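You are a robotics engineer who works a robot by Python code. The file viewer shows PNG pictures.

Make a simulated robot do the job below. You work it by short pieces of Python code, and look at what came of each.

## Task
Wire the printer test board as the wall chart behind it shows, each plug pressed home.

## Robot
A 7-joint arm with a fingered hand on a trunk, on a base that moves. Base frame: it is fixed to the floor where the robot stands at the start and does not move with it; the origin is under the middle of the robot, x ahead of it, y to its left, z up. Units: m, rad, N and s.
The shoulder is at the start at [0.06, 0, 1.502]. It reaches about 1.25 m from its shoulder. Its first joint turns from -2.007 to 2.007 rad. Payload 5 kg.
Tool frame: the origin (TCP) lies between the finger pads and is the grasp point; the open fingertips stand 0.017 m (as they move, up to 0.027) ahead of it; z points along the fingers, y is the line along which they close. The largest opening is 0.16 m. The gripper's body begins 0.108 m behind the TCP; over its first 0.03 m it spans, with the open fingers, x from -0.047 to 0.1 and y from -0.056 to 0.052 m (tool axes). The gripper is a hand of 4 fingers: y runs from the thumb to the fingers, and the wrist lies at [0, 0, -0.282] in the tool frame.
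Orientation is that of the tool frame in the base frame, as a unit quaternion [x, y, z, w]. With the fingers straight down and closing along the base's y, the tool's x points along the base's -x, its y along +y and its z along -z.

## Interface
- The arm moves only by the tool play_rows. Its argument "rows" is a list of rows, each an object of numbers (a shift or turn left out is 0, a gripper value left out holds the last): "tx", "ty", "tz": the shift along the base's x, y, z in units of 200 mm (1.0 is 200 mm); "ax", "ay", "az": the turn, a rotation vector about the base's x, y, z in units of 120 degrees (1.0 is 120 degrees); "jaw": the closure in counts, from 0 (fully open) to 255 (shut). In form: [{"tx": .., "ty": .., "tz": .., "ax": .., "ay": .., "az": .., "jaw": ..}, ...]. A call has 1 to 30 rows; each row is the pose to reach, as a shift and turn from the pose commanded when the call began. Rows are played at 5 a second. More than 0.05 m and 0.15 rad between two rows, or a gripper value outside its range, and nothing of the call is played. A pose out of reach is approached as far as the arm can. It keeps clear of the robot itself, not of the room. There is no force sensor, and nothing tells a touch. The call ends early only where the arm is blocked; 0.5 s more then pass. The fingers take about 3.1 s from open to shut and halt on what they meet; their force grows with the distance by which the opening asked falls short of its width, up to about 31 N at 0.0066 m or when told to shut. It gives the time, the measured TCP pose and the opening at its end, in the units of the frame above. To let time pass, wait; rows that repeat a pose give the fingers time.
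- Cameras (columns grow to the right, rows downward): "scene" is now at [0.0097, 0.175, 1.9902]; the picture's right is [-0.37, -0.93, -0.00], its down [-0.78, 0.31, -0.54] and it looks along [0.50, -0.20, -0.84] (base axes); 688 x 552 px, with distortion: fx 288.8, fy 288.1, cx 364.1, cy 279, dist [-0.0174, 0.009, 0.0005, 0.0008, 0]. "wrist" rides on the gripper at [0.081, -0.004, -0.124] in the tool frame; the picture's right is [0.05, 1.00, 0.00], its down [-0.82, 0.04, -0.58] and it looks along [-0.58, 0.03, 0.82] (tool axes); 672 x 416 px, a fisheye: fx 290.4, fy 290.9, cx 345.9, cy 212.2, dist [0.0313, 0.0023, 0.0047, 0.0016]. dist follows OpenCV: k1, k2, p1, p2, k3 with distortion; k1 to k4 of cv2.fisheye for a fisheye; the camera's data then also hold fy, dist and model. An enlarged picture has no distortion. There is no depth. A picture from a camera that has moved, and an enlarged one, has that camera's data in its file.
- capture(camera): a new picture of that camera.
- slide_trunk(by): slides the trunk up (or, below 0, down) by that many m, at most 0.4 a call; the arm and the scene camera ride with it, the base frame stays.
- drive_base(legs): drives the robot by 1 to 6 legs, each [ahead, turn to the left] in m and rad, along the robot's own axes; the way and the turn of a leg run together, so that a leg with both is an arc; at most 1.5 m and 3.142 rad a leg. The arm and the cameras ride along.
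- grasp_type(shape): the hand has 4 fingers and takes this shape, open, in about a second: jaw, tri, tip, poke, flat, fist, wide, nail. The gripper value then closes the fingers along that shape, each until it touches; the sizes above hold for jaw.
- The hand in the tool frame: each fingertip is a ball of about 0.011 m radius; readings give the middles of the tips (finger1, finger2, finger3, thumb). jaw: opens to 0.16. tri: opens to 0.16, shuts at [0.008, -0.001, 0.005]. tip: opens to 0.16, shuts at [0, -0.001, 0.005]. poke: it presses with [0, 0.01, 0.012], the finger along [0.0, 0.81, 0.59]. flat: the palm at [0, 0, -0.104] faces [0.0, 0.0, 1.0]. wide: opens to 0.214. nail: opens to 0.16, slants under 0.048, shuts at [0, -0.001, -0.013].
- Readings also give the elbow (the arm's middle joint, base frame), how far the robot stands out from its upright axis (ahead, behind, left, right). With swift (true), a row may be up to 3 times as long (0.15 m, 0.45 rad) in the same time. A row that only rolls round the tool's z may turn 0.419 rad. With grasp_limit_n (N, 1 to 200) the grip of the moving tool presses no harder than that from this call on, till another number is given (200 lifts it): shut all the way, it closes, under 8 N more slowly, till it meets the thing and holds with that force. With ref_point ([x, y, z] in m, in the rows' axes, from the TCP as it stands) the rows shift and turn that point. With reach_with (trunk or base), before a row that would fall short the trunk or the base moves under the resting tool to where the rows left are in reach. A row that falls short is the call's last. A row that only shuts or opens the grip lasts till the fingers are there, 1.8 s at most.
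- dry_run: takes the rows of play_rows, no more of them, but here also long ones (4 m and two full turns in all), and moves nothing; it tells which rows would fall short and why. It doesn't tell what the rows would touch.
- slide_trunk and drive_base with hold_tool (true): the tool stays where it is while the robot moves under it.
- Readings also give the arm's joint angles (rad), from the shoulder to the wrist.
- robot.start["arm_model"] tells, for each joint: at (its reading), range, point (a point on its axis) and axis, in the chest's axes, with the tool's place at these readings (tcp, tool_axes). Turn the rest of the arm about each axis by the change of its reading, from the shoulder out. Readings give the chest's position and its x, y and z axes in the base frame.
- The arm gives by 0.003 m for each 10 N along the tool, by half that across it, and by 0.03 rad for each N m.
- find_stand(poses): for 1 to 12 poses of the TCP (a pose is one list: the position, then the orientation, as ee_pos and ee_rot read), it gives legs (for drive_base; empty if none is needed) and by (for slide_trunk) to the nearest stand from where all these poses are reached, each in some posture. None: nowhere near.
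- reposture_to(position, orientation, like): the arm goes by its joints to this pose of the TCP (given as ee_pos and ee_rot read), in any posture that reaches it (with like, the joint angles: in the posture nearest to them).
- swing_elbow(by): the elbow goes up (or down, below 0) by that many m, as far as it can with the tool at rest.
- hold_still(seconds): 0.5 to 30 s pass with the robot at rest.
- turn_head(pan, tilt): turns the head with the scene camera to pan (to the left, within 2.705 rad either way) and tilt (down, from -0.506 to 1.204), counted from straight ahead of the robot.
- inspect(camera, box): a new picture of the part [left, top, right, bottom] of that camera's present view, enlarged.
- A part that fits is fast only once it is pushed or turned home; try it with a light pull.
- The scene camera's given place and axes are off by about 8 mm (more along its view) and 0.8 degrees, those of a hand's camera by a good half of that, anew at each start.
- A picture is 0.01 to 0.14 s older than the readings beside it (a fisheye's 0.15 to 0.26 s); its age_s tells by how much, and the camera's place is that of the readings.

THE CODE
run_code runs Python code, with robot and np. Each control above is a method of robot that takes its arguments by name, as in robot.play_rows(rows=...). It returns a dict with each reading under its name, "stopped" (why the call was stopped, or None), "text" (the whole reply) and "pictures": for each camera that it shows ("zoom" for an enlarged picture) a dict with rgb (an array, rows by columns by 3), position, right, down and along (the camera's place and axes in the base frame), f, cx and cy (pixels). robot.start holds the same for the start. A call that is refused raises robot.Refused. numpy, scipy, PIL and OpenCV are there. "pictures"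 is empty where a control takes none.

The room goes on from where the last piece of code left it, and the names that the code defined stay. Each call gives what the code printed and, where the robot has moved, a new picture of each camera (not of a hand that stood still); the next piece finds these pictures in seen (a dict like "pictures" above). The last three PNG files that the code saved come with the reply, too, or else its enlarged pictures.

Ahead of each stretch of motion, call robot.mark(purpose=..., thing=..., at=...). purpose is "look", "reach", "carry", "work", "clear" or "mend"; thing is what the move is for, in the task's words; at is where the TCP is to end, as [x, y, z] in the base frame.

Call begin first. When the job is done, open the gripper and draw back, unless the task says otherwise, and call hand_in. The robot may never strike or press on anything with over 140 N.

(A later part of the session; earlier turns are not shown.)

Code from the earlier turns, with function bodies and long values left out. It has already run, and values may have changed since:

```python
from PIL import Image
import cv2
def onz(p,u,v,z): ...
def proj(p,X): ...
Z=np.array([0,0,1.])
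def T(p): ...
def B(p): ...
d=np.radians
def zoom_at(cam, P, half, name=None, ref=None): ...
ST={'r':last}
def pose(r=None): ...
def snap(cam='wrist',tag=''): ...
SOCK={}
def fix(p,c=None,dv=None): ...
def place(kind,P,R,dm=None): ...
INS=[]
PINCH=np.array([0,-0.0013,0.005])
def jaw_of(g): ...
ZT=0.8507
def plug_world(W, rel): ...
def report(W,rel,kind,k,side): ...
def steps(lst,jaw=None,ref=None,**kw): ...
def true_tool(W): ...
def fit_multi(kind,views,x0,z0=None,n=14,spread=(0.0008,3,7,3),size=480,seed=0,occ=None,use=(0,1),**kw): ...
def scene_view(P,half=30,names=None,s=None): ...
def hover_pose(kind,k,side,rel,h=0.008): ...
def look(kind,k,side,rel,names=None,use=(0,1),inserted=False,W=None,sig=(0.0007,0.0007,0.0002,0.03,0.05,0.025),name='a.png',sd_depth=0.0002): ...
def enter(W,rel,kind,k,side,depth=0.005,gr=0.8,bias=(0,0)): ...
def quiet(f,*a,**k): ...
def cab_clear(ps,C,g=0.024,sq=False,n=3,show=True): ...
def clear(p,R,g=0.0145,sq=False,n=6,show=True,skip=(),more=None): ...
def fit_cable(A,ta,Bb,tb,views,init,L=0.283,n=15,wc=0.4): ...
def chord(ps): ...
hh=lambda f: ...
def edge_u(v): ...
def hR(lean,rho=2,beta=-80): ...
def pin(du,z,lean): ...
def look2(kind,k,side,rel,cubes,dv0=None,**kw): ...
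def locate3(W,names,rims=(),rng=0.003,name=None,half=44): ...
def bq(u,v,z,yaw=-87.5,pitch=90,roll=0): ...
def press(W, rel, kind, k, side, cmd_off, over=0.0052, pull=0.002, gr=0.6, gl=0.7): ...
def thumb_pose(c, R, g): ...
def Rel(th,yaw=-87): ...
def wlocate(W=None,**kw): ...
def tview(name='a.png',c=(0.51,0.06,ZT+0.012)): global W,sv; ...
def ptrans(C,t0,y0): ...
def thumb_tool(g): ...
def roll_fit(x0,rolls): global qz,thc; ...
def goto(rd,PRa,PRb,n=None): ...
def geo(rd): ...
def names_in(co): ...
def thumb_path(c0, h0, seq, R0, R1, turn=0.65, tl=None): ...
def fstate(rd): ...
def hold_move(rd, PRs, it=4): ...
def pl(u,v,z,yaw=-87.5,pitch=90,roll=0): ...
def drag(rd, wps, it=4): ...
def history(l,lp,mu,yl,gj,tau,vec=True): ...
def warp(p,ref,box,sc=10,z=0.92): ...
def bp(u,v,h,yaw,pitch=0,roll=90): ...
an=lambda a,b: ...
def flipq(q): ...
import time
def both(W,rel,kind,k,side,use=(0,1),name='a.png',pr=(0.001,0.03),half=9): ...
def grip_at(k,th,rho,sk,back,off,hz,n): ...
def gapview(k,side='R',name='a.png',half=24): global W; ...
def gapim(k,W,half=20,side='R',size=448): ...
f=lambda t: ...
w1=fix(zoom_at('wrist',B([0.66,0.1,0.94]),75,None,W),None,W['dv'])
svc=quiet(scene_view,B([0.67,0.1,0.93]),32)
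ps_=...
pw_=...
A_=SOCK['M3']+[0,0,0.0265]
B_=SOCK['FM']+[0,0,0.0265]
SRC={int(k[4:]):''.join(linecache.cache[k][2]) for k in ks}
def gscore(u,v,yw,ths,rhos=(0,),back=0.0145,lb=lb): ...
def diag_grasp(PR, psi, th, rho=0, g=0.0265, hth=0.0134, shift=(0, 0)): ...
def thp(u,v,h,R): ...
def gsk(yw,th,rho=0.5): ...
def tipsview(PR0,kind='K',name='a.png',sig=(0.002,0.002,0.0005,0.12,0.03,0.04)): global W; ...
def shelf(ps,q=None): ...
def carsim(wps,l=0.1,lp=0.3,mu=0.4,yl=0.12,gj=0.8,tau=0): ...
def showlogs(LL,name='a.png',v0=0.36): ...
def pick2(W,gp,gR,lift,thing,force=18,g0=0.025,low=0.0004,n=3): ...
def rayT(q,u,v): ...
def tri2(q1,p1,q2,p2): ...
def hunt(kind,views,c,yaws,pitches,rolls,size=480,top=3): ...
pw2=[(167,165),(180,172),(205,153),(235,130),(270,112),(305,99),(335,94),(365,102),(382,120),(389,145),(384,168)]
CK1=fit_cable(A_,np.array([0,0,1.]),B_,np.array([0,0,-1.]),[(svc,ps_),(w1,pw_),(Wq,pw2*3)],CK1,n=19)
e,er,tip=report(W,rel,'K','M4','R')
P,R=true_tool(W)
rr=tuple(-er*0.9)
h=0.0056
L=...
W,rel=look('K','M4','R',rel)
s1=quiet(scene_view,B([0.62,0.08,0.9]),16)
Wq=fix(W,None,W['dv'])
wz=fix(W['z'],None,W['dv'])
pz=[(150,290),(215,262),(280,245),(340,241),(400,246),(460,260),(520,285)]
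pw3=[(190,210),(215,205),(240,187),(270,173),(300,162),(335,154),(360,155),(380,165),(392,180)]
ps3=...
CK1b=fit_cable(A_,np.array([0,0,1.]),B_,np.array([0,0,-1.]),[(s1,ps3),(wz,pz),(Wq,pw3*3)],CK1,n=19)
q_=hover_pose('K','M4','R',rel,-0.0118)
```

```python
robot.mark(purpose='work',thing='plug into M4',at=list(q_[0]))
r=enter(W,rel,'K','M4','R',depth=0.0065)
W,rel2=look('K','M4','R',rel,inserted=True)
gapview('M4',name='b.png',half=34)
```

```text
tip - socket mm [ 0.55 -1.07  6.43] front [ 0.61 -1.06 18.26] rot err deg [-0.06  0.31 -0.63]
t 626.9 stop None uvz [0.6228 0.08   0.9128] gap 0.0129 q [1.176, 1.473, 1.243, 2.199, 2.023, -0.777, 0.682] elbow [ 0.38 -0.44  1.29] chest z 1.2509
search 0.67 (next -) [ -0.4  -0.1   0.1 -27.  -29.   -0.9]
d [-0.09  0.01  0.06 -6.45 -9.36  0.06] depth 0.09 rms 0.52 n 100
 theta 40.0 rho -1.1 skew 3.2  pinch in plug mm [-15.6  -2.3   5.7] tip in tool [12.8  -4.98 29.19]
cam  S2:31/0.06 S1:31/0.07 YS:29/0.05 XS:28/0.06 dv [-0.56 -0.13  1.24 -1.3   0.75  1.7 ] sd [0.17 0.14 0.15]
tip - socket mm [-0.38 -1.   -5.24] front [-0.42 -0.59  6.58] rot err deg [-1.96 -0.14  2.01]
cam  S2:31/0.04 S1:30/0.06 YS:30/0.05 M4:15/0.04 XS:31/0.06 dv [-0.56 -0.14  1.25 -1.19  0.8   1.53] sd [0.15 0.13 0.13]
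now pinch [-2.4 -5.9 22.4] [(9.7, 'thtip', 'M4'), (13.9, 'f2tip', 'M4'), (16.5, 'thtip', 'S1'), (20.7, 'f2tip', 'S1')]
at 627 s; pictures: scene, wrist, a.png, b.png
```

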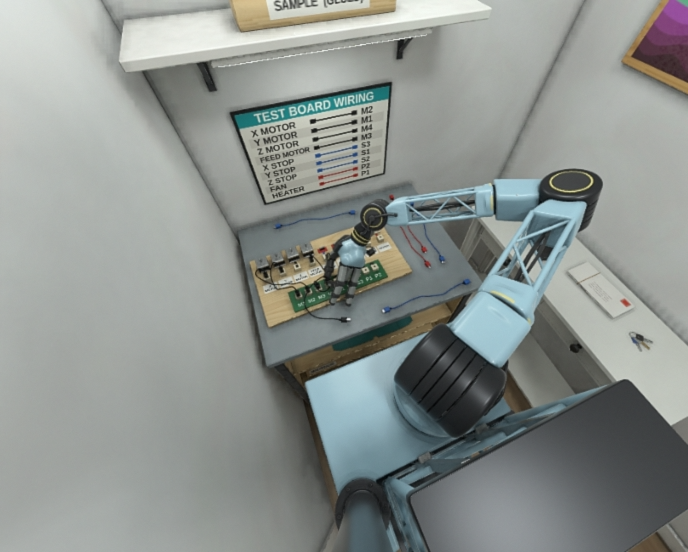

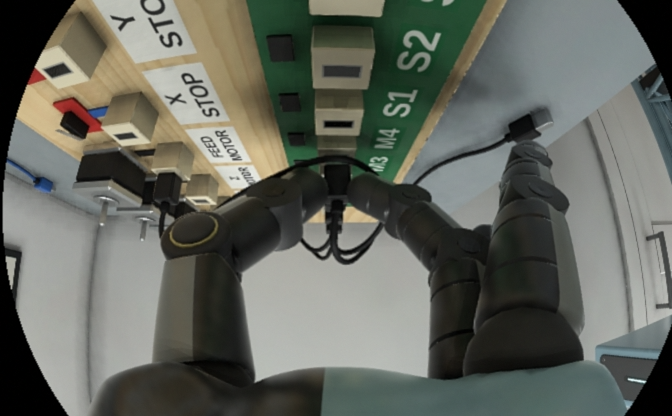

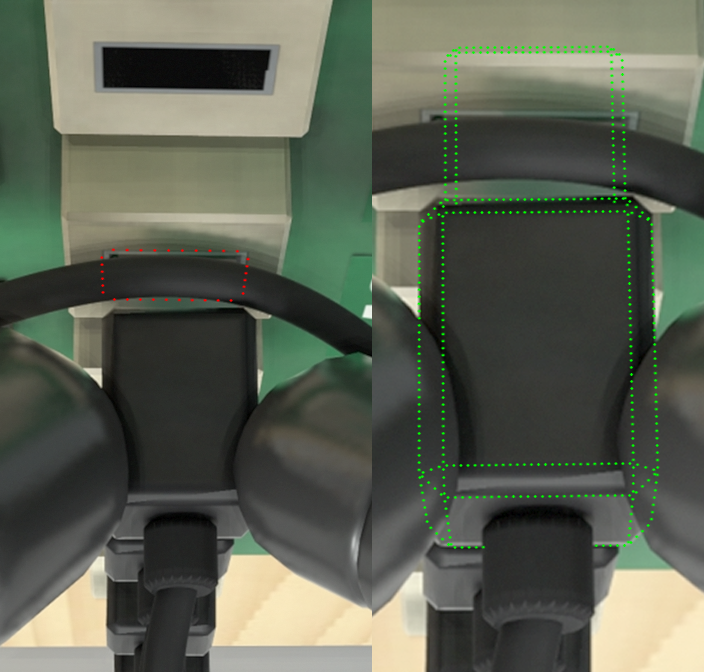

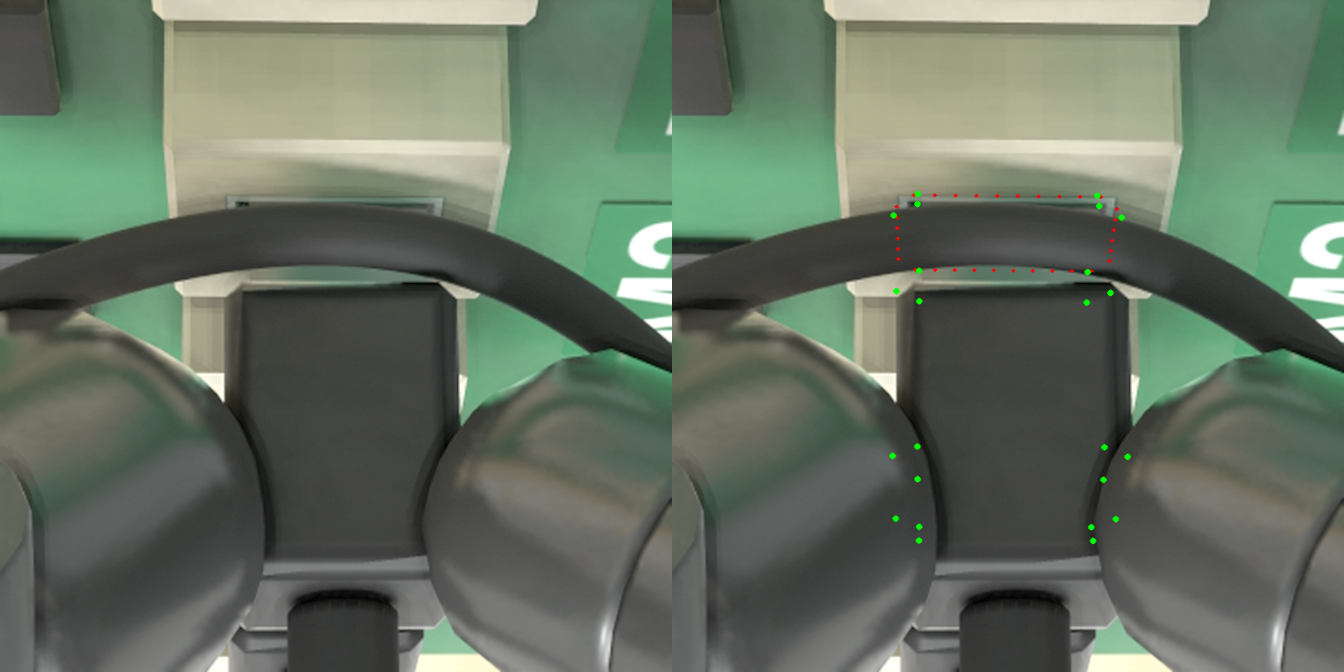

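```python
s1=quiet(scene_view,B(SOCK['M4'])+Z*0.005,7);im=(255*(s1['rgb']/255.)**0.75).astype(np.uint8);im=cv2.resize(im,None,fx=1.6,fy=1.6,interpolation=cv2.INTER_CUBIC)
Pp,Rp=plug_world(W,rel2)
for pt in proj(s1,place('K',Pp,Rp)[0]): cv2.circle(im,tuple((pt*16*1.6).astype(int).tolist()),24,(0,255,0),-1,cv2.LINE_AA,4)
Image.fromarray(im).save('a.png');print(SOCK['M4'])
```

```text
[0.6259 0.0888 0.8874]
at 627 s; pictures: a.png
```

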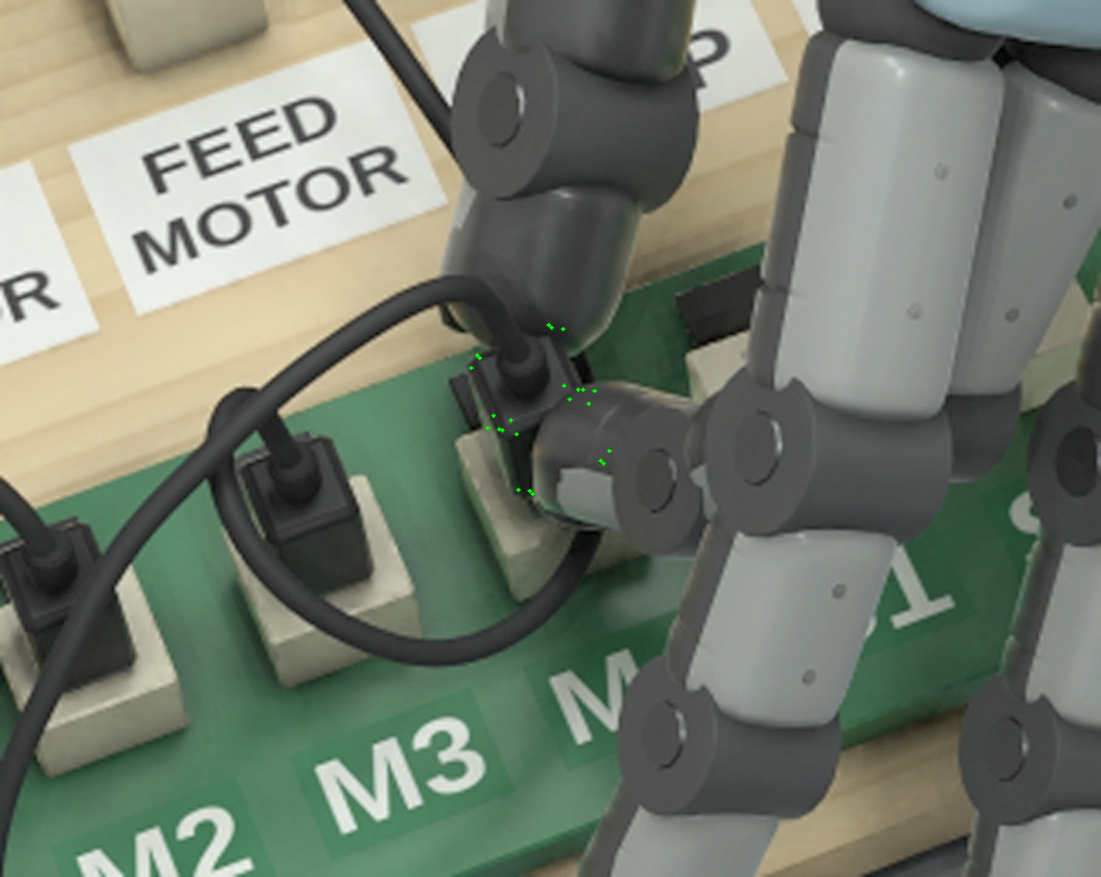

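```python
robot.mark(purpose='mend',thing='feed motor cable caught under the M4 plug',at=list(pose()[0]+B([0.0022,0.003,0])))
L=[(0.0008,0,0.0012),(0.0015,0.001,0.002),(0.0022,0.009,0.0035),(0.0022,0.017,0.001),(0.0022,0.019,-0.005),(0.0022,0.017,-0.0085),(0.0022,0.009,-0.0085),(0.0022,0.0,-0.008),(0.0022,0.0,-0.005),(0.0022,0.003,-0.001),(0.0022,0.004,0.0),(0.0022,0.004,0.0)]
r=steps(L,jaw=jaw_of(0.0235))
gapview('M4',name='b.png',half=40)
```

```text
t 629.6 stop None uvz [0.6269 0.0845 0.9133] gap 0.0232 q [1.162, 1.477, 1.243, 2.19, 2.018, -0.777, 0.693] elbow [ 0.39 -0.44  1.29] chest z 1.2513
cam  S2:29/0.04 S1:31/0.07 YS:27/0.05 XS:29/0.08 dv [ 0.4  -0.59  0.36  0.33  1.32  0.95] sd [0.17 0.14 0.15]
now pinch [ 1.3 -0.7 21.7] [(10.2, 'thtip', 'M4'), (12.0, 'f2tip', 'M4'), (19.5, 'thtip', 'plugM3'), (20.1, 'f2tip', 'plugM3')]
at 630 s; pictures: scene, wrist, b.png
```

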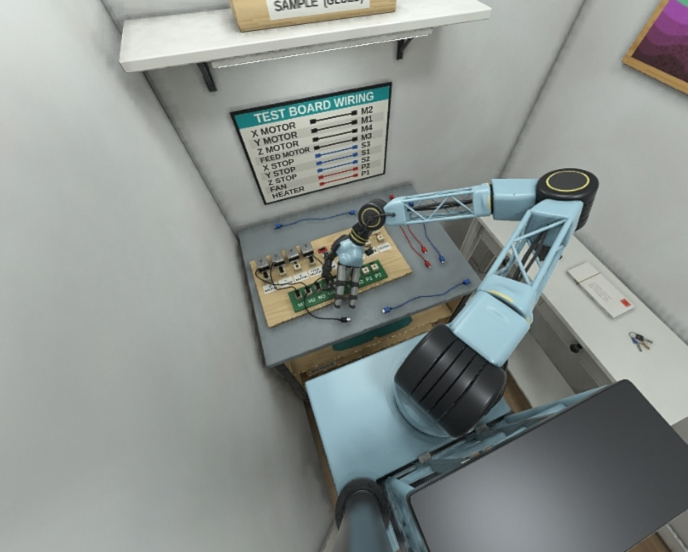

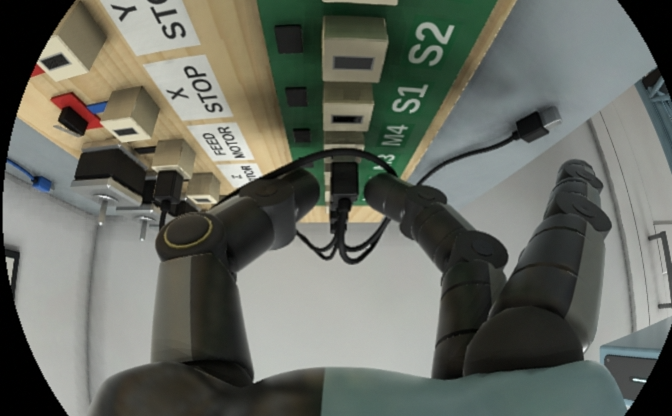

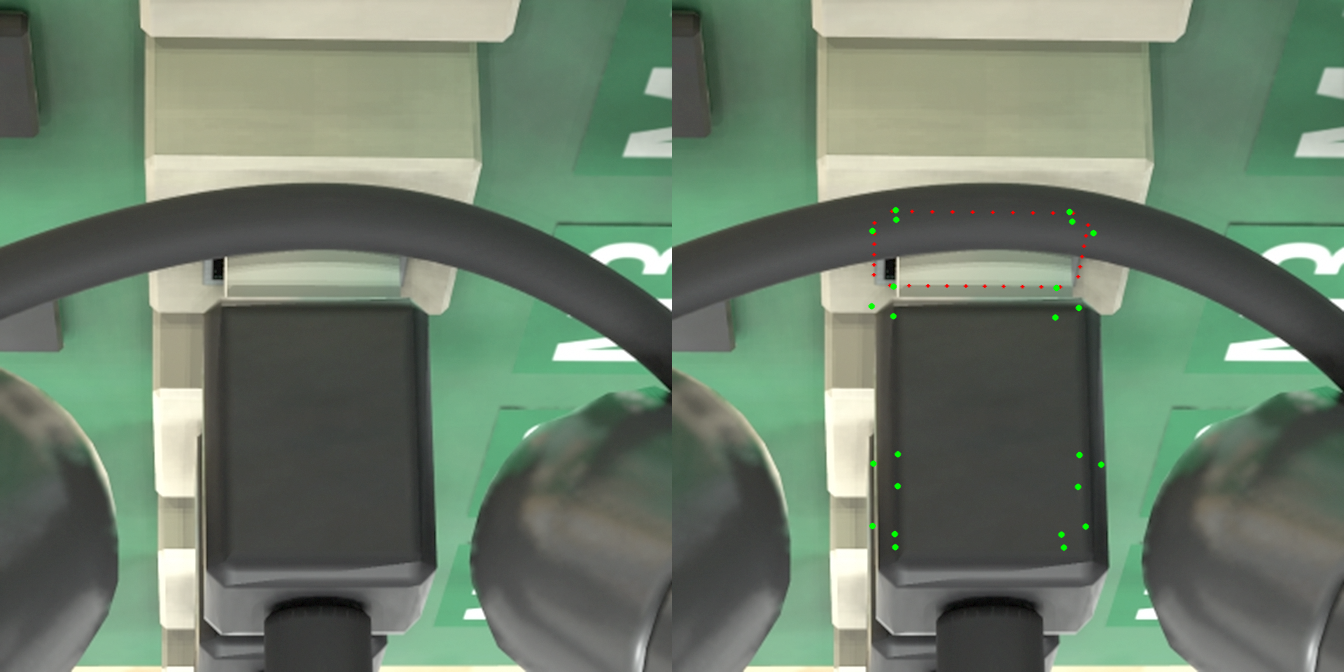

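```python
robot.mark(purpose='work',thing='plug into M4',at=list(pose()[0]-Z*0.0063))
def press2(a,b,rem,over=0.0066,pull=0.0006,close=True,a2=None,b2=None):
    a2=a if a2 is None else a2;b2=b if b2 is None else b2
    L=([(a,b,0),(a,b,-0.0003),(a,b,-0.0006)] if close else [])+[(a2,b2,z) for z in(-rem*0.45,-rem*0.9,-rem-over*0.6,-rem-over,-rem-over,-rem-over*0.5,-rem+pull,-rem+pull)]
    return steps(L,jaw=255,grasp_limit_n=31)
r=press2(-0.0017,0.0008,0.0066,a2=-0.0014,b2=0.0003)
gapview('M4',name='b.png',half=40)
```

```text
t 631.8 stop None uvz [0.6241 0.0851 0.9043] gap 0.0104 q [1.161, 1.48, 1.227, 2.194, 2.005, -0.764, 0.695] elbow [ 0.39 -0.44  1.28] chest z 1.2511
cam  S2:32/0.07 S1:30/0.06 YS:27/0.05 XS:29/0.04 dv [-0.11 -0.54  0.5  -1.64  0.69  0.66] sd [0.16 0.13 0.15]
now pinch [-1.  -0.7 13.2] [(1.5, 'thtip', 'M4'), (5.0, 'f2tip', 'M4'), (15.0, 'thtip', 'S1'), (15.9, 'thtip', 'pcb')]
at 632 s; pictures: scene, wrist, b.png
```

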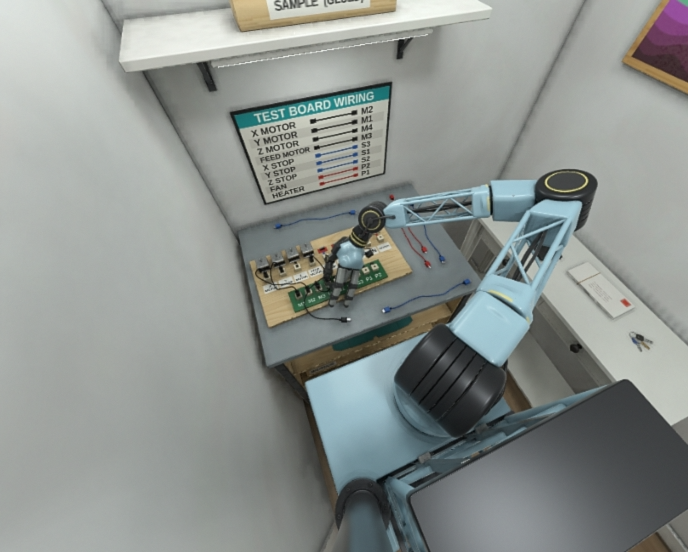

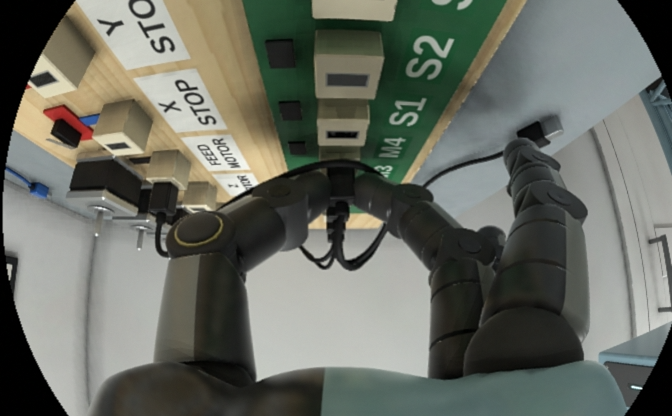

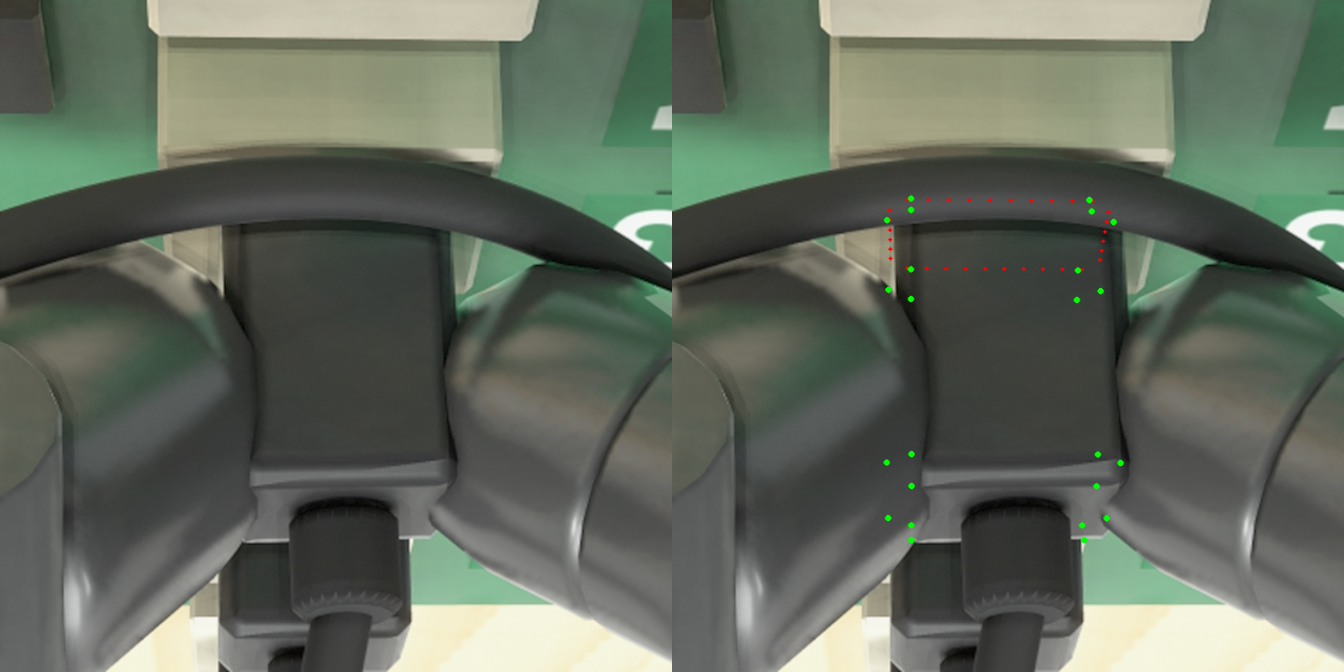

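```python
robot.mark(purpose='clear',thing='M4 plug',at=list(pose()[0]-pose()[1][:,2]*0.03))
bt=T(-pose()[1][:,2]);o=np.array([0.0008,0,-0.0022])
L=[(*o,255),(*(o+[0,0,0.0003]),jaw_of(0.021)),(*(o+[0,0,0.0008]),jaw_of(0.021)),(*(o+[0,0,0.004]+bt*0.001),jaw_of(0.022)),(*(o+[0,0,0.012]+bt*0.008),jaw_of(0.024)),(*(o+[0,0,0.018]+bt*0.02),jaw_of(0.026)),(*(o+[0,0,0.02]+bt*0.026),jaw_of(0.026)),(*(o+[0,0,0.02]+bt*0.026),jaw_of(0.026))]
r=steps(L);INS.append('M4')
gapview('M4',name='b.png',half=30)
s1=quiet(scene_view,B([0.57,0.08,0.9]),40);Image.fromarray(s1['rgb']).save('a.png')
```

```text
t 634.3 stop None uvz [0.6264 0.0691 0.9457] gap 0.0255 q [1.203, 1.445, 1.299, 2.199, 2.082, -0.822, 0.665] elbow [ 0.37 -0.45  1.3 ] chest z 1.2515
cam  S2:30/0.04 S1:29/0.05 YS:26/0.06 XS:25/0.05 ZM:22/0.06 dv [-1.03 -0.06  0.99  1.11  1.05  1.66] sd [0.18 0.11 0.13]
now pinch [  1.1 -16.2  53.9] [(19.3, 'thtip', 'bootM4'), (21.0, 'f2tip', 'bootM4'), (23.9, 'thtip', 'plugM4'), (25.9, 'f2tip', 'plugM4')]
at 634 s; pictures: scene, wrist, b.png, a.png
```

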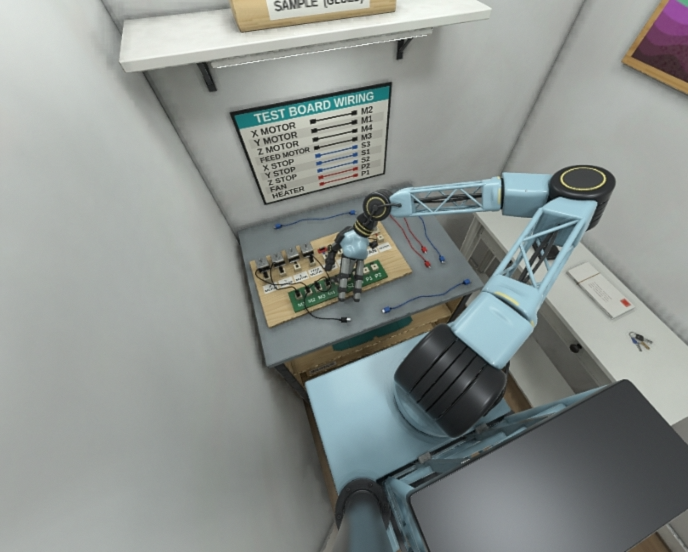

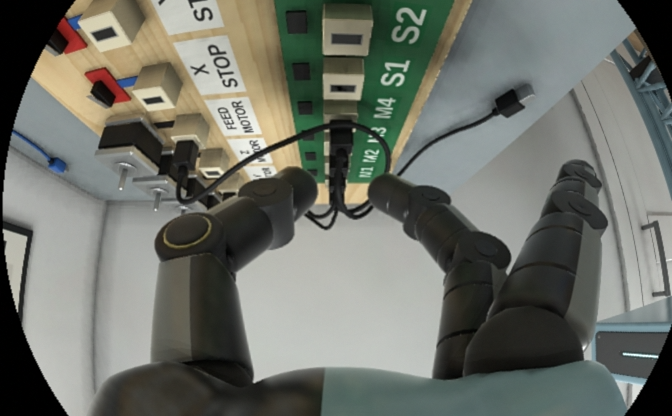

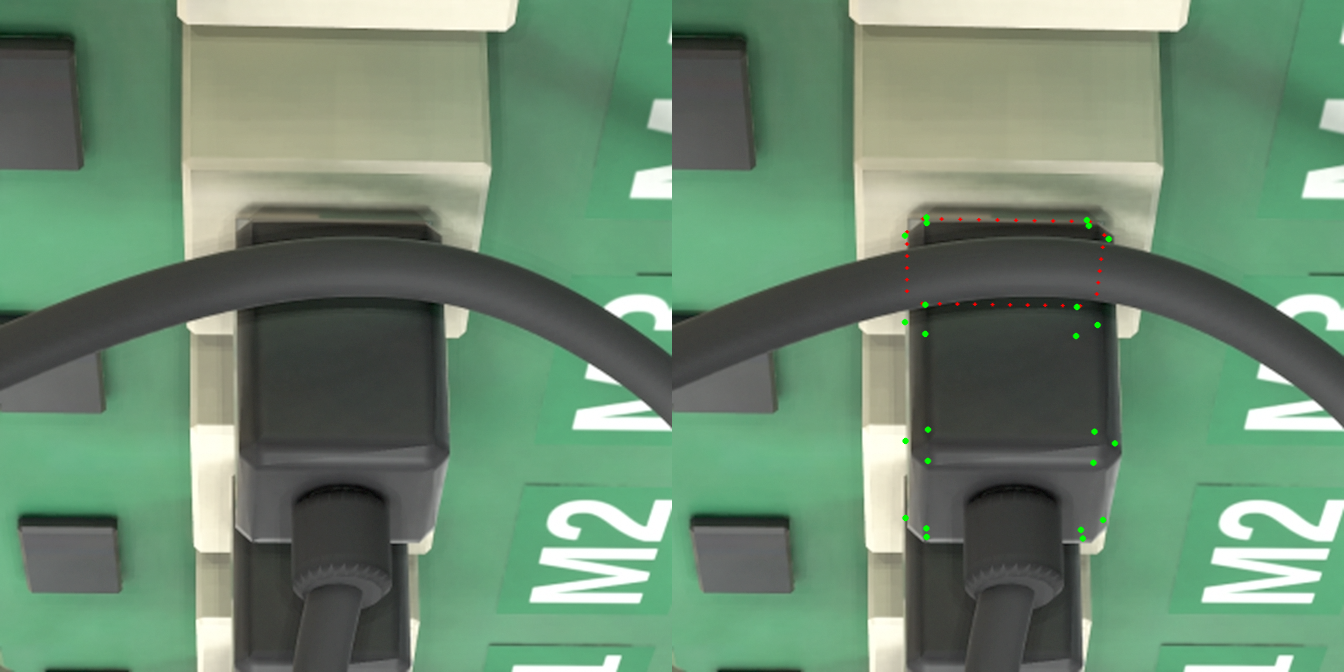

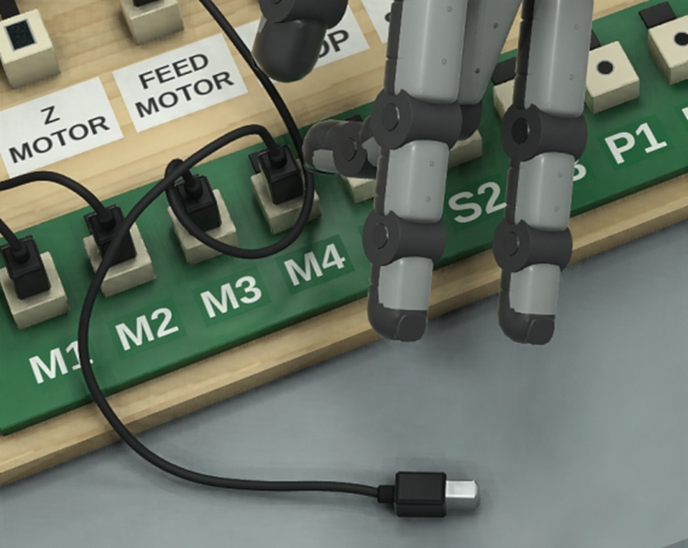

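```python
Wq=fix(W,None,W['dv']);c0_=onz(s1,446,490,ZT+0.012);print(T(c0_))
sf=quiet(scene_view,c0_,6);pw=fix(zoom_at('wrist',c0_,22,None,W),None,W['dv'])
xK,PRK,im=fit_multi('K',[sf,pw],[*T(c0_)[:2],0,d(-112),0,d(90)],spread=(0.0015,4,2,4),n=8);Image.fromarray(im).save('a.png')
psK=[(278,150),(268,133),(245,129),(205,148),(165,182),(122,232),(92,290),(84,350),(100,410),(150,460),(220,483),(300,487),(375,490)]
pwK=[(492,113),(470,124),(440,133),(418,150),(400,172),(372,205),(358,217),(347,213)]
A3=SOCK['M4']+[0,0,0.0265];B3=T(PRK[0]-PRK[1][:,0]*0.0265)
CK3=fit_cable(A3,np.array([0,0,1.]),B3,T(PRK[1][:,0]),[(s1,psK),(Wq,pwK*2)],[A3,(0.62,0.11,0.945),(0.60,0.16,0.94),(0.56,0.185,0.90),(0.52,0.16,0.865),(0.50,0.11,0.856),B3],n=15);print(np.round(CK3,3))
```

```text
[0.4854 0.072  0.8627]
scores [(1540, [-114.0, 2.0, 91.0]), (1538, [-114.0, 2.0, 91.0]), (1515, [-114.0, 3.0, 91.0]), (1401, [-113.0, 2.0, 91.0])]
front [0.4858 0.0721 0.858 ] yaw,pitch,roll [-113.7    2.4   90.9] lift -0.07
cost 7.2
[[0.626 0.089 0.914]
 [0.628 0.098 0.932]
 [0.623 0.117 0.937]
 [0.615 0.135 0.937]
 [0.606 0.153 0.932]
 [0.597 0.168 0.922]
 [0.586 0.18  0.909]
 [0.574 0.186 0.894]
 [0.561 0.186 0.879]
 [0.548 0.179 0.865]
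 [0.536 0.166 0.855]
 [0.525 0.149 0.852]
 [0.516 0.132 0.854]
 [0.506 0.114 0.857]
 [0.496 0.096 0.859]]
at 634 s; pictures: a.png
```

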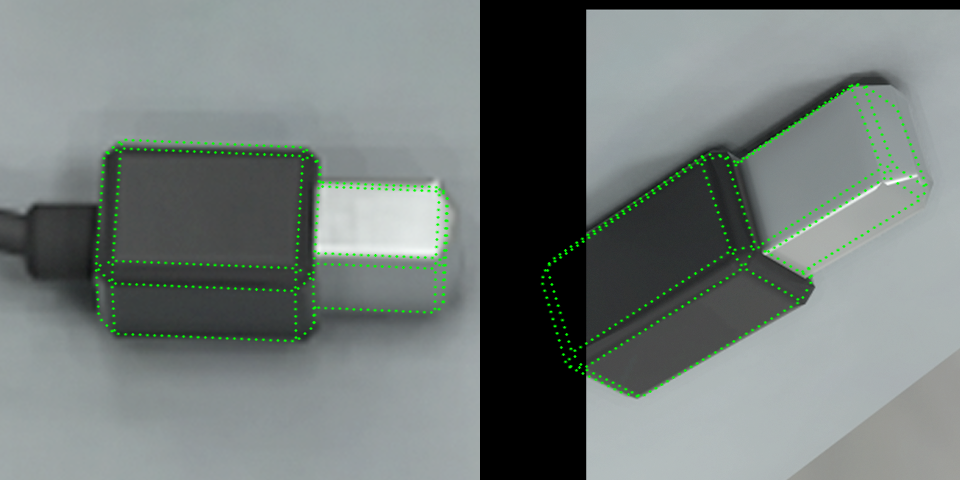

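```python
print(INS, ST['r']['joint angles'])
real=[(0.503,-0.015,1.18,78,50),(0.505,0.025,1.145,76,48),(0.507,0.065,1.127,75,46),(0.508,0.13,1.113,75,44),(0.51,0.19,1.078,72,44),(0.517,0.235,1.028,62,46),(0.548,0.238,1.0,20,54),(0.595,0.215,0.99,-28,57),(0.622,0.172,0.988,-65,64),(0.628,0.122,0.968,-84,78),(0.627,0.101,0.938,-88,89),(0.626,0.089,0.905,-88,90),(0.626,0.089,0.8874,-88,90)]
INS.remove('M4');t0=time.time();CAL=[]
try:
    for prm in(dict(l=0.13,lp=0.2,mu=0.2,yl=0.3),dict(l=0.16,lp=0.2,mu=0.2,yl=0.3),dict(l=0.11,lp=0.1,mu=0.15,yl=0.4),dict(l=0.16,lp=0.3,mu=0.15,yl=0.15),dict(l=0.14,lp=0.1,mu=0.25,yl=0.6),dict(l=0.2,lp=0.5,mu=0.2,yl=0.25)):
        rd,logs=carsim(real,**prm);er_=np.linalg.norm(logs[-1][0]-CK3,axis=1).mean();CAL.append((er_,prm,rd,logs))
        print(prm,'hang',np.round(logs[0][2],3),'lay',np.round(logs[5][1],2),'end',np.round(logs[-1][1],2),'err %.3f'%er_)
finally: INS.append('M4')
print('real: hang (0.488,-0.09,0.92) lay (0.486,0.035,-64,20,52) end (0.486,0.072,-114,2,91)',time.time()-t0)
```

```text
['M1', 'YM', 'M2', 'XM', 'M3', 'FM', 'M4'] [1.203, 1.445, 1.299, 2.199, 2.082, -0.822, 0.665]
{'l': 0.13, 'lp': 0.2, 'mu': 0.2, 'yl': 0.3} hang [ 0.483 -0.11   0.914] lay [  0.48  -0.02 -88.07  25.26 172.91] end [  0.39   0.21 174.43  35.24 179.14] err 0.054
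{'l': 0.16, 'lp': 0.2, 'mu': 0.2, 'yl': 0.3} hang [ 0.465 -0.192  0.963] lay [  0.45  -0.01 -96.45  49.62 171.69] end [  0.42   0.29 150.78  24.6    3.61] err 0.063
{'l': 0.11, 'lp': 0.1, 'mu': 0.15, 'yl': 0.4} hang [ 0.482 -0.116  0.918] lay [  0.48  -0.02 -88.85  24.07 174.21] end [  0.39   0.25 160.44  23.13  10.31] err 0.061
{'l': 0.16, 'lp': 0.3, 'mu': 0.15, 'yl': 0.15} hang [ 0.487 -0.09   0.907] lay [  0.48  -0.01 -89.79  21.04 168.49] end [   0.36    0.11 -171.2    43.5   166.51] err 0.080
{'l': 0.14, 'lp': 0.1, 'mu': 0.25, 'yl': 0.6} hang [ 0.458 -0.228  1.016] lay [   0.42    0.05 -117.86   67.5   179.97] end [ 0.61  0.34 94.25 41.19  0.32] err 0.098
{'l': 0.2, 'lp': 0.5, 'mu': 0.2, 'yl': 0.25} hang [ 0.469 -0.176  0.95 ] lay [  0.45  -0.01 -93.19  46.42 170.26] end [  0.41   0.28 153.32  26.24  12.72] err 0.063
real: hang (0.488,-0.09,0.92) lay (0.486,0.035,-64,20,52) end (0.486,0.072,-114,2,91) 29.514500617980957
at 634 s; pictures: none, as the robot has not moved
```

```python
import time, inspect as _i
print(PINCH)
s=snap('scene')
Image.fromarray(s['rgb']).resize((1376,1104),Image.LANCZOS).save('a.png')
W=snap()
Image.fromarray(W['rgb']).resize((1344,832),Image.LANCZOS).save('b.png')
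```

```text
[ 0.     -0.0013  0.005 ]
at 634 s; pictures: a.png, b.png
```

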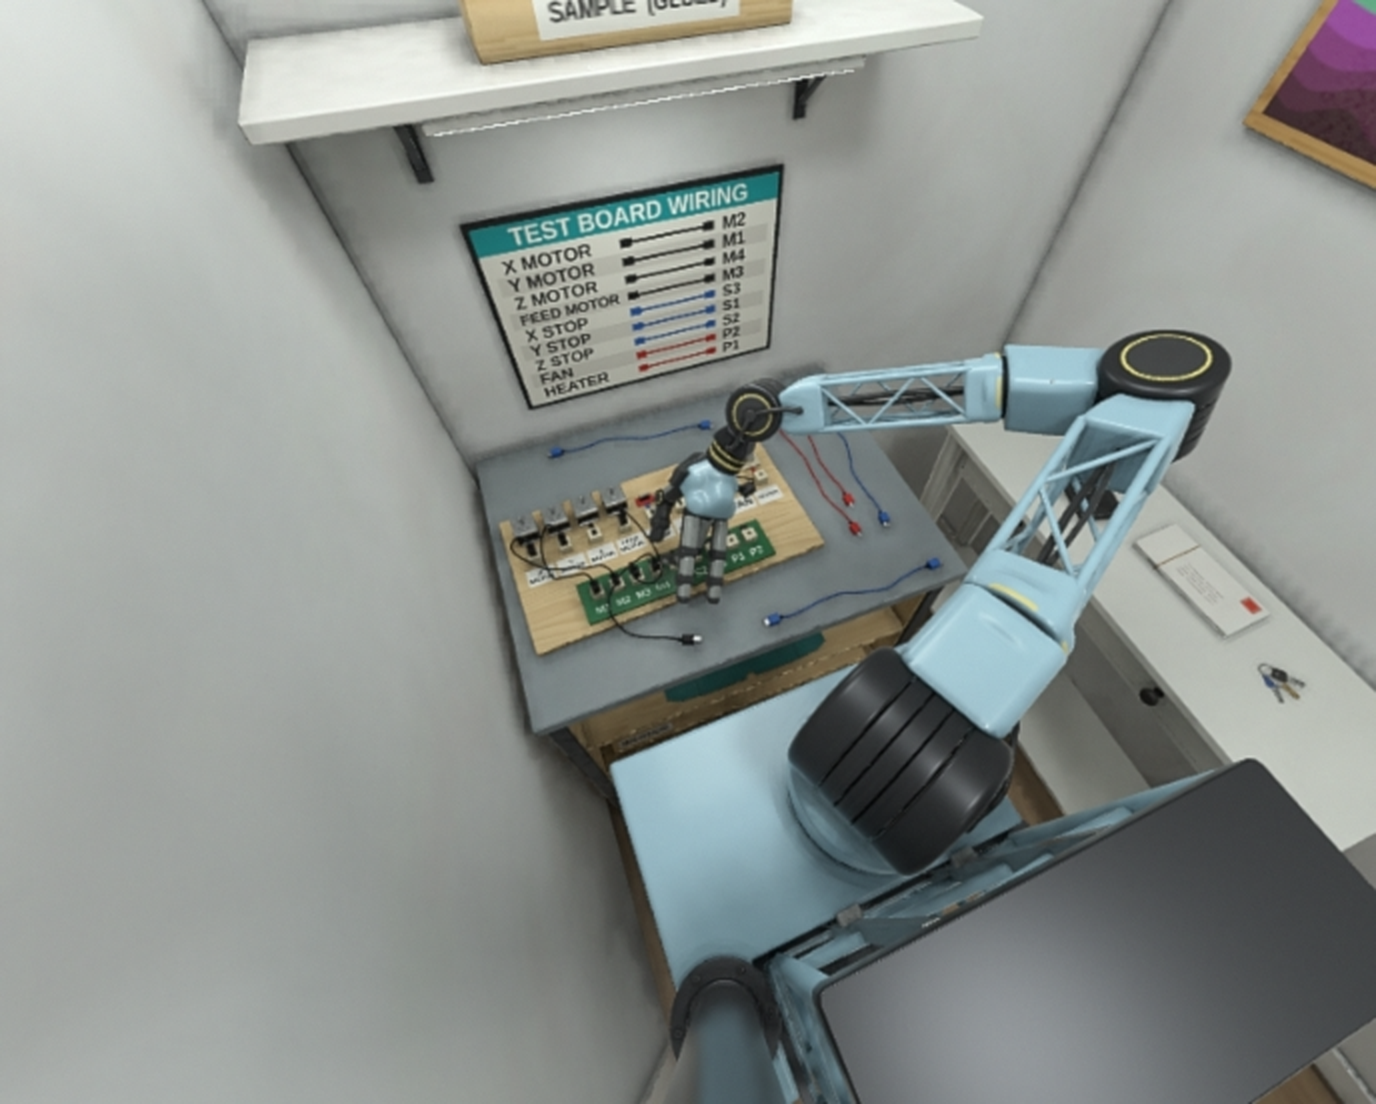

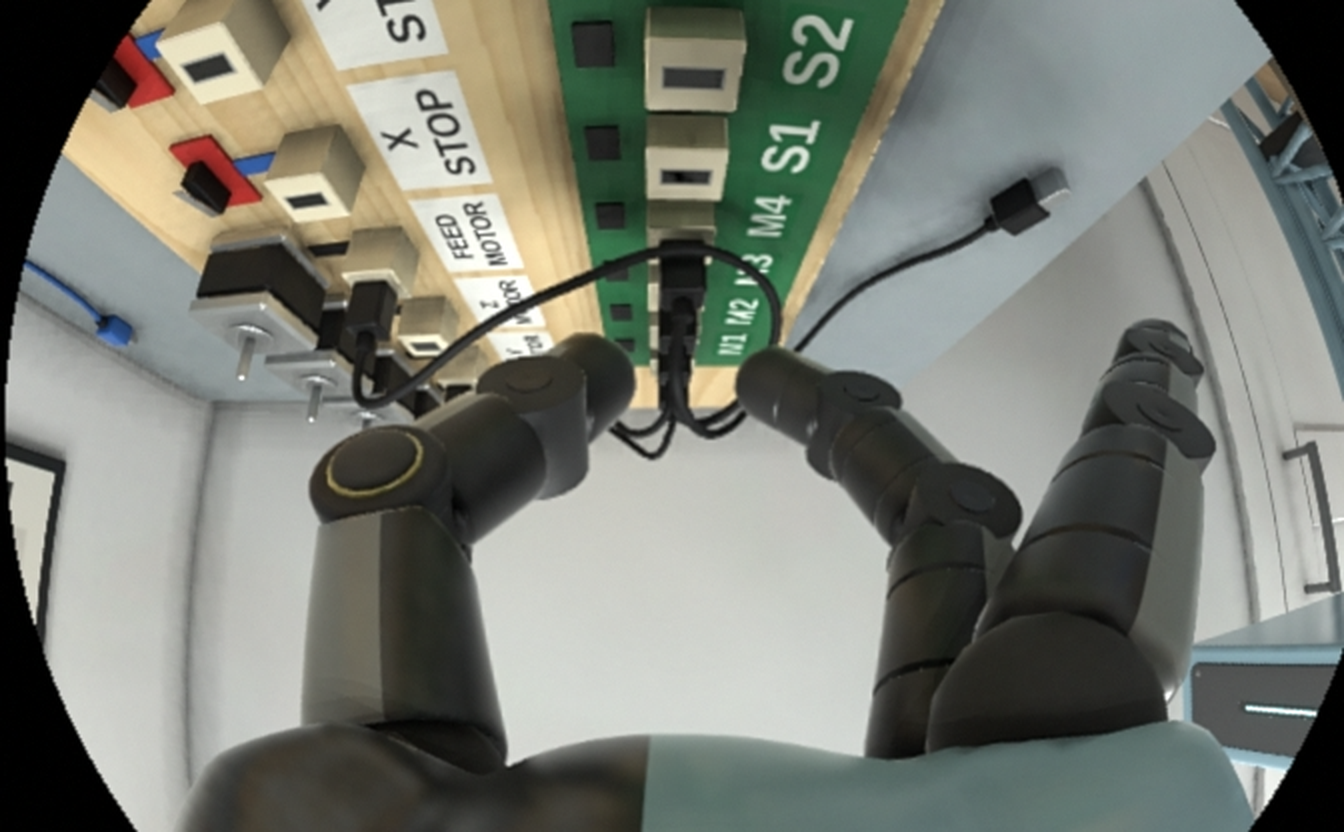

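```python
import re
for n in (108,109,228,236,273,291,293,371,381,382,383,384):
    c=SRC.get(n,''); c=c if isinstance(c,str) else ''.join(c)
    print('#####',n);print(c[:1500])
```

```text
##### 108
W,x,PR=look_lying('K',x,sig=(0.001,0.001,0.0005,0.03,0.04,0.04),W=W,loc=True)
gp,gR=grasp_on(PR,d(31),d(1.5),d(6),back=0.0155);rel=(gR.T@(PR[0]-gp),gR.T@PR[1]);describe(rel)
hp=hover_pose('K','YM','R',rel,0.012);print(T(hp[0]))
wps=mk([(0.515,0.052,0.905,0.03),(0.585,0.06,0.985,0.35),(0.69,0.10,1.02,0.8),(0.752,0.165,0.995,1)],gR,hp)+[hp]
lift=path(wps,(gp,gR));lift+=[lift[-1]];sweep(lift,0.011,True,more=loose_boxes());arm_check(lift);print(len(lift),dry(lift))

##### 109
gp,gR=grasp_on(PR,d(31),d(1.0),d(6),back=0.0155);rel=(gR.T@(PR[0]-gp),gR.T@PR[1])
hp=hover_pose('K','YM','R',rel,0.012)
wps=mk([(0.515,0.052,0.905,0.03),(0.585,0.06,0.985,0.35),(0.69,0.10,1.02,0.8),(0.752,0.16,1.0,1)],gR,hp)
lift=path(wps,(gp,gR));lift+=[lift[-1]]
robot.mark(purpose='carry',thing='Y MOTOR lead plug',at=list(hp[0]))
r=pick(W,gp,gR,lift)
W,rel=look('K','YM','R',centred(rel),names=['ZM','FM','M3','M4','YM'],sig=(0.001,0.001,0.0003,0.04,0.07,0.04))
z=zoom_at('scene',B([0.70,0.19,0.95]),60,'b.png')

##### 228

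xg=np.array([0.4714,0.0873,0,d(-107.6),0,0]);PR=lying_pose('K',xg,ZT)
gp,gR=grasp_on(PR,d(44),d(-1),d(-1),back=0.0148);relp=(gR.T@(PR[0]-gp),gR.T@PR[1]);clear(gp,gR,0.024)
w=[(gp+Z*0.02,gR),bp((0.488,0.07,0.93),-105,20),bp((0.545,0.10,1.0),-95,60),bp((0.66,0.16,1.035),-88,88),fr(0.77,0.22,1.02)]
ps=path(w,(gp,gR),v=0.035);sweep(ps[1:]);print(len(ps))
robot.mark(purpose='reach',thing='X MOTOR lead free plug',at=list(gp))
r=pick(W,gp,gR,ps[:1])
robot.mark(purpose='carry',thing='X MOTOR lead plug to the X MOTOR socket',at=list(hover_pose('K','XM','R',relp)[0]))
if dry(ps[1:],ps[0]): play(ps[1:],ps[0],255)
W=snap();rel,im=in_hand('K',W,centred(relp));Image.fromarray(im).save('a.png')
S=scene_view(B([0.70,0.22,0.95]),half=45);Image.fromarray(S['rgb']).save('b.png')

##### 236

w=routes['Q4'][:5];ps=path(w,v=0.035);sweep(ps);print(chord(ps))
robot.mark(purpose='carry',thing='X MOTOR lead plug to the X MOTOR socket',at=list(hp[0]))
if dry(ps): play(ps,None,255)
W=snap();rel,im=in_hand('K',W,rel);Image.fromarray(im).save('c.png')
S=scene_view(B([0.72,0.2,0.93]),half=50);Image.fromarray(S['rgb']).save('b.png');seat_views(['M1','M2','YM'])

##### 273

w=[h1,bq(0.665,-0.045,0.94,-100,60),bq(0.74,-0.055,0.942,-78,52),bq(0.805,-0.005,0.944,-68,52),bq(0.845,0.08,0.947,-66,62),bq(0.845,0.155,0.955,-72,76),bq(0.825,0.22,0.962,-78,87),bq(0.785,0.272,0.955,-85,90)]
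ps=path(w,v=0.04,w=0.14);sweep(ps,more=loose_boxes());print(chord(ps).max(),len(ps));predict(ps,show=False);cab_clear(ps,XY,0.011,True)
robot.mark(purpose='carry',thing='X MOTOR lead plug to the X MOTOR socket',at=list(hp[0]))
if dry(ps): play(ps,None,255,grasp_limit_n=14)
W=snap();rel,im=in_hand('K',W,rel);S=scene_view(B([0.72,0.23,0.93]),half=45);Image.fromarray(im).save('a.png');Image.fromarray(S['rgb']).save('b.png')

##### 291

rl=-4;w=[(gp+Z*0.025+B([0,0.004,0]),gR),bq(0.51,-0.30,0.98,-102,15,rl*0.5),bq(0.50,-0.19,1.10,-96,13,rl),bq(0.487,-0.10,1.175,-92,13,rl),bq(0.483,-0.055,1.19,-90,13,rl)]
ps=path(w,(gp,gR),v=0.038);ps=ps+[ps[-1]]
robot.mark(purpose='reach',thing='black lead plug for M3',at=list(gp))
pick(W,gp,gR,ps[:1],g_open=0.025)
robot.mark(purpose='carry',thing='black lead: bring its free plug over the front strip',at=list(ps[-1][0]))
if dry(ps[1:],ps[0]): play(ps[1:],ps[0],255)
del LOOSE['K1R'],LOOSE['K1L']
time.sleep(2.5)
W=snap();rel,im=in_hand('K',W,centred(rel));Image.fromarray(im).save('a.png')
S=scene_view(B([0.49,0.02,0.92]),half=40);Image.fromarray(S['rgb']).save('b.png')

##### 293

w=[bq(0.481,-0.046,1.158,-90,13,-4),bq(0.482,-0.055,1.135,-89,13,-4),bq(0.495,-0.108,1.08,-85,13,-3),bq(0.555,-0.198,0.992,-76,13),bq(0.62,-0.243,0.947,-72,15)]
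ps=path(w,v=0.03);sweep(ps,more=loose_boxes());predict(ps,show=False);print(len(ps))
robot.mark(purpose='carry',thing='black lead plug to M3, laying its free plug on the front strip',at=list(hover_pose('K','M3','R',rel)[0]))
if dry(ps): play(ps,None,255)
S=scene_view(B([0.53,-0.07,0.88]),half=50);Image.fromarray(S['rgb']).save('b.png')

##### 371
pB_=(B([0.555,-0.03,1.02]),Rel(66,-86));qB=predict(path([pB_]),flipq(qA),every=100)
try:
    r=robot.reposture_to(position=[float(x) for x in pB_[0]],orientation=[float(x) for x in Rot.from_matrix(pB_[1]).as_quat()],like=[float(x) for x in qB]);ST['r']=r;ST['cmd']=pB_;brief(r);print(r['text'][:300])
except robot.Refused as e: print('refused',e)
##### 381
lift=[bp(0.5245,-0.0105,0.0135,-68,1),bp(0.517,-0.011,0.028,-72,3),bp(0.514,-0.015,0.045,-78,6),bp(0.518,-0.021,0.055,-81,9)]
arc=[bp(0.57,-0.052,0.088,-80,28),bp(0.652,-0.045,0.112,-56,48),bp(0.715,0.02,0.11,-20,66),bp(0.738,0.09,0.095,0,85)]
ps=path(arc+[hv],lift[-1]);predict([(gp,gR)]+lift+ps,every=2);ok=dry(lift+ps);print(len(ps),ok)
if ok:
    st=true_tool(W);dz=st[0][2]-gp[2];fw=gR[:,1]
    rows=[(gp+Z*dz*0.55,gR),(gp+Z*dz*0.18,gR),(gp,gR),(gp+fw*0.0008,gR),(gp+fw*0.0018,gR),(gp+fw*0.003+Z*0.0006,gR)]+lift+[lift[-1]]
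    jw=[jaw_of(0.025)]*2+[jaw_of(0.021)]+[255]*(len(rows)-3)
    robot.mark(purpose='reach',thing='FEED MOTOR plug',at=list(gp))
    r=play(rows,st,jw,grasp_limit_n=18)
    print(r['fingertips'])
    W=snap();rel2,im=in_hand('K',W,rl);Image.fromarray(im).save('a.png')
##### 382
rel=rel2;rl=rel2
arc=[bp(0.57,-0.052,0.088,-80,28),bp(0.652,-0.045,0.112,-56,48),bp(0.715,0.02,0.11,-20,66),bp(0.738,0.09,0.095,0,85)]
hv=hover_pose('K','FM','R',rl,0.023)
ps1=path(arc[:2]+[bp(0.688,-0.018,0.112,-38,57)]);predict(ps1);ok=dry(ps1)
if ok:
    robot.mark(purpose='carry',thing='FEED MOTOR plug',at=list(hover_pose('K','FM','R',rl,0.0)[0]))
    r=play(ps1)
    sv=quiet(scene_view,B([0.65,0.07,0.92]),60);Image.fromarray(sv['rgb']).save('a.png')
##### 383
ps2=path(arc[2:]+[hv]);predict(ps2);ok=dry(ps2);sweep(ps2,0.012,True);arm_check(ps2)
if ok:
    r=play(ps2+[ps2[-1]])
    sv=quiet(scene_view,B([0.68,0.09,0.92]),60);Image.fromarray(sv['rgb']).save('b.png')
    W,rel=look('K','FM','R',rel)
##### 384
print(ST['r']['fingertips'])
for h in (0.004,-0.005,-DIM['K'][3],-DIM['K'][3]-0.003):
    hp_=hover_pose('K','FM','R',rel,h);clear(*hp_,0.012,True,skip=('FM',),n=6)
hp_=hover_pose('K','FM','R',rel,-DIM['K'][3]);clear(*hp_,0.019,False,skip=('FM',),n=6)
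ft=np.array(ST['r']['fingertips']);print('f1 tip',T(hp_[0]+hp_[1]@ft[0]),'f3',T(hp_[0]+hp_[1]@ft[2]),SOCK['YS'])
print({k:np.round(v,4).tolist() for k,v in boxes_b().items() if 'YS' in k});print(DIM)
at 634 s; pictures: none, as the robot has not moved
```

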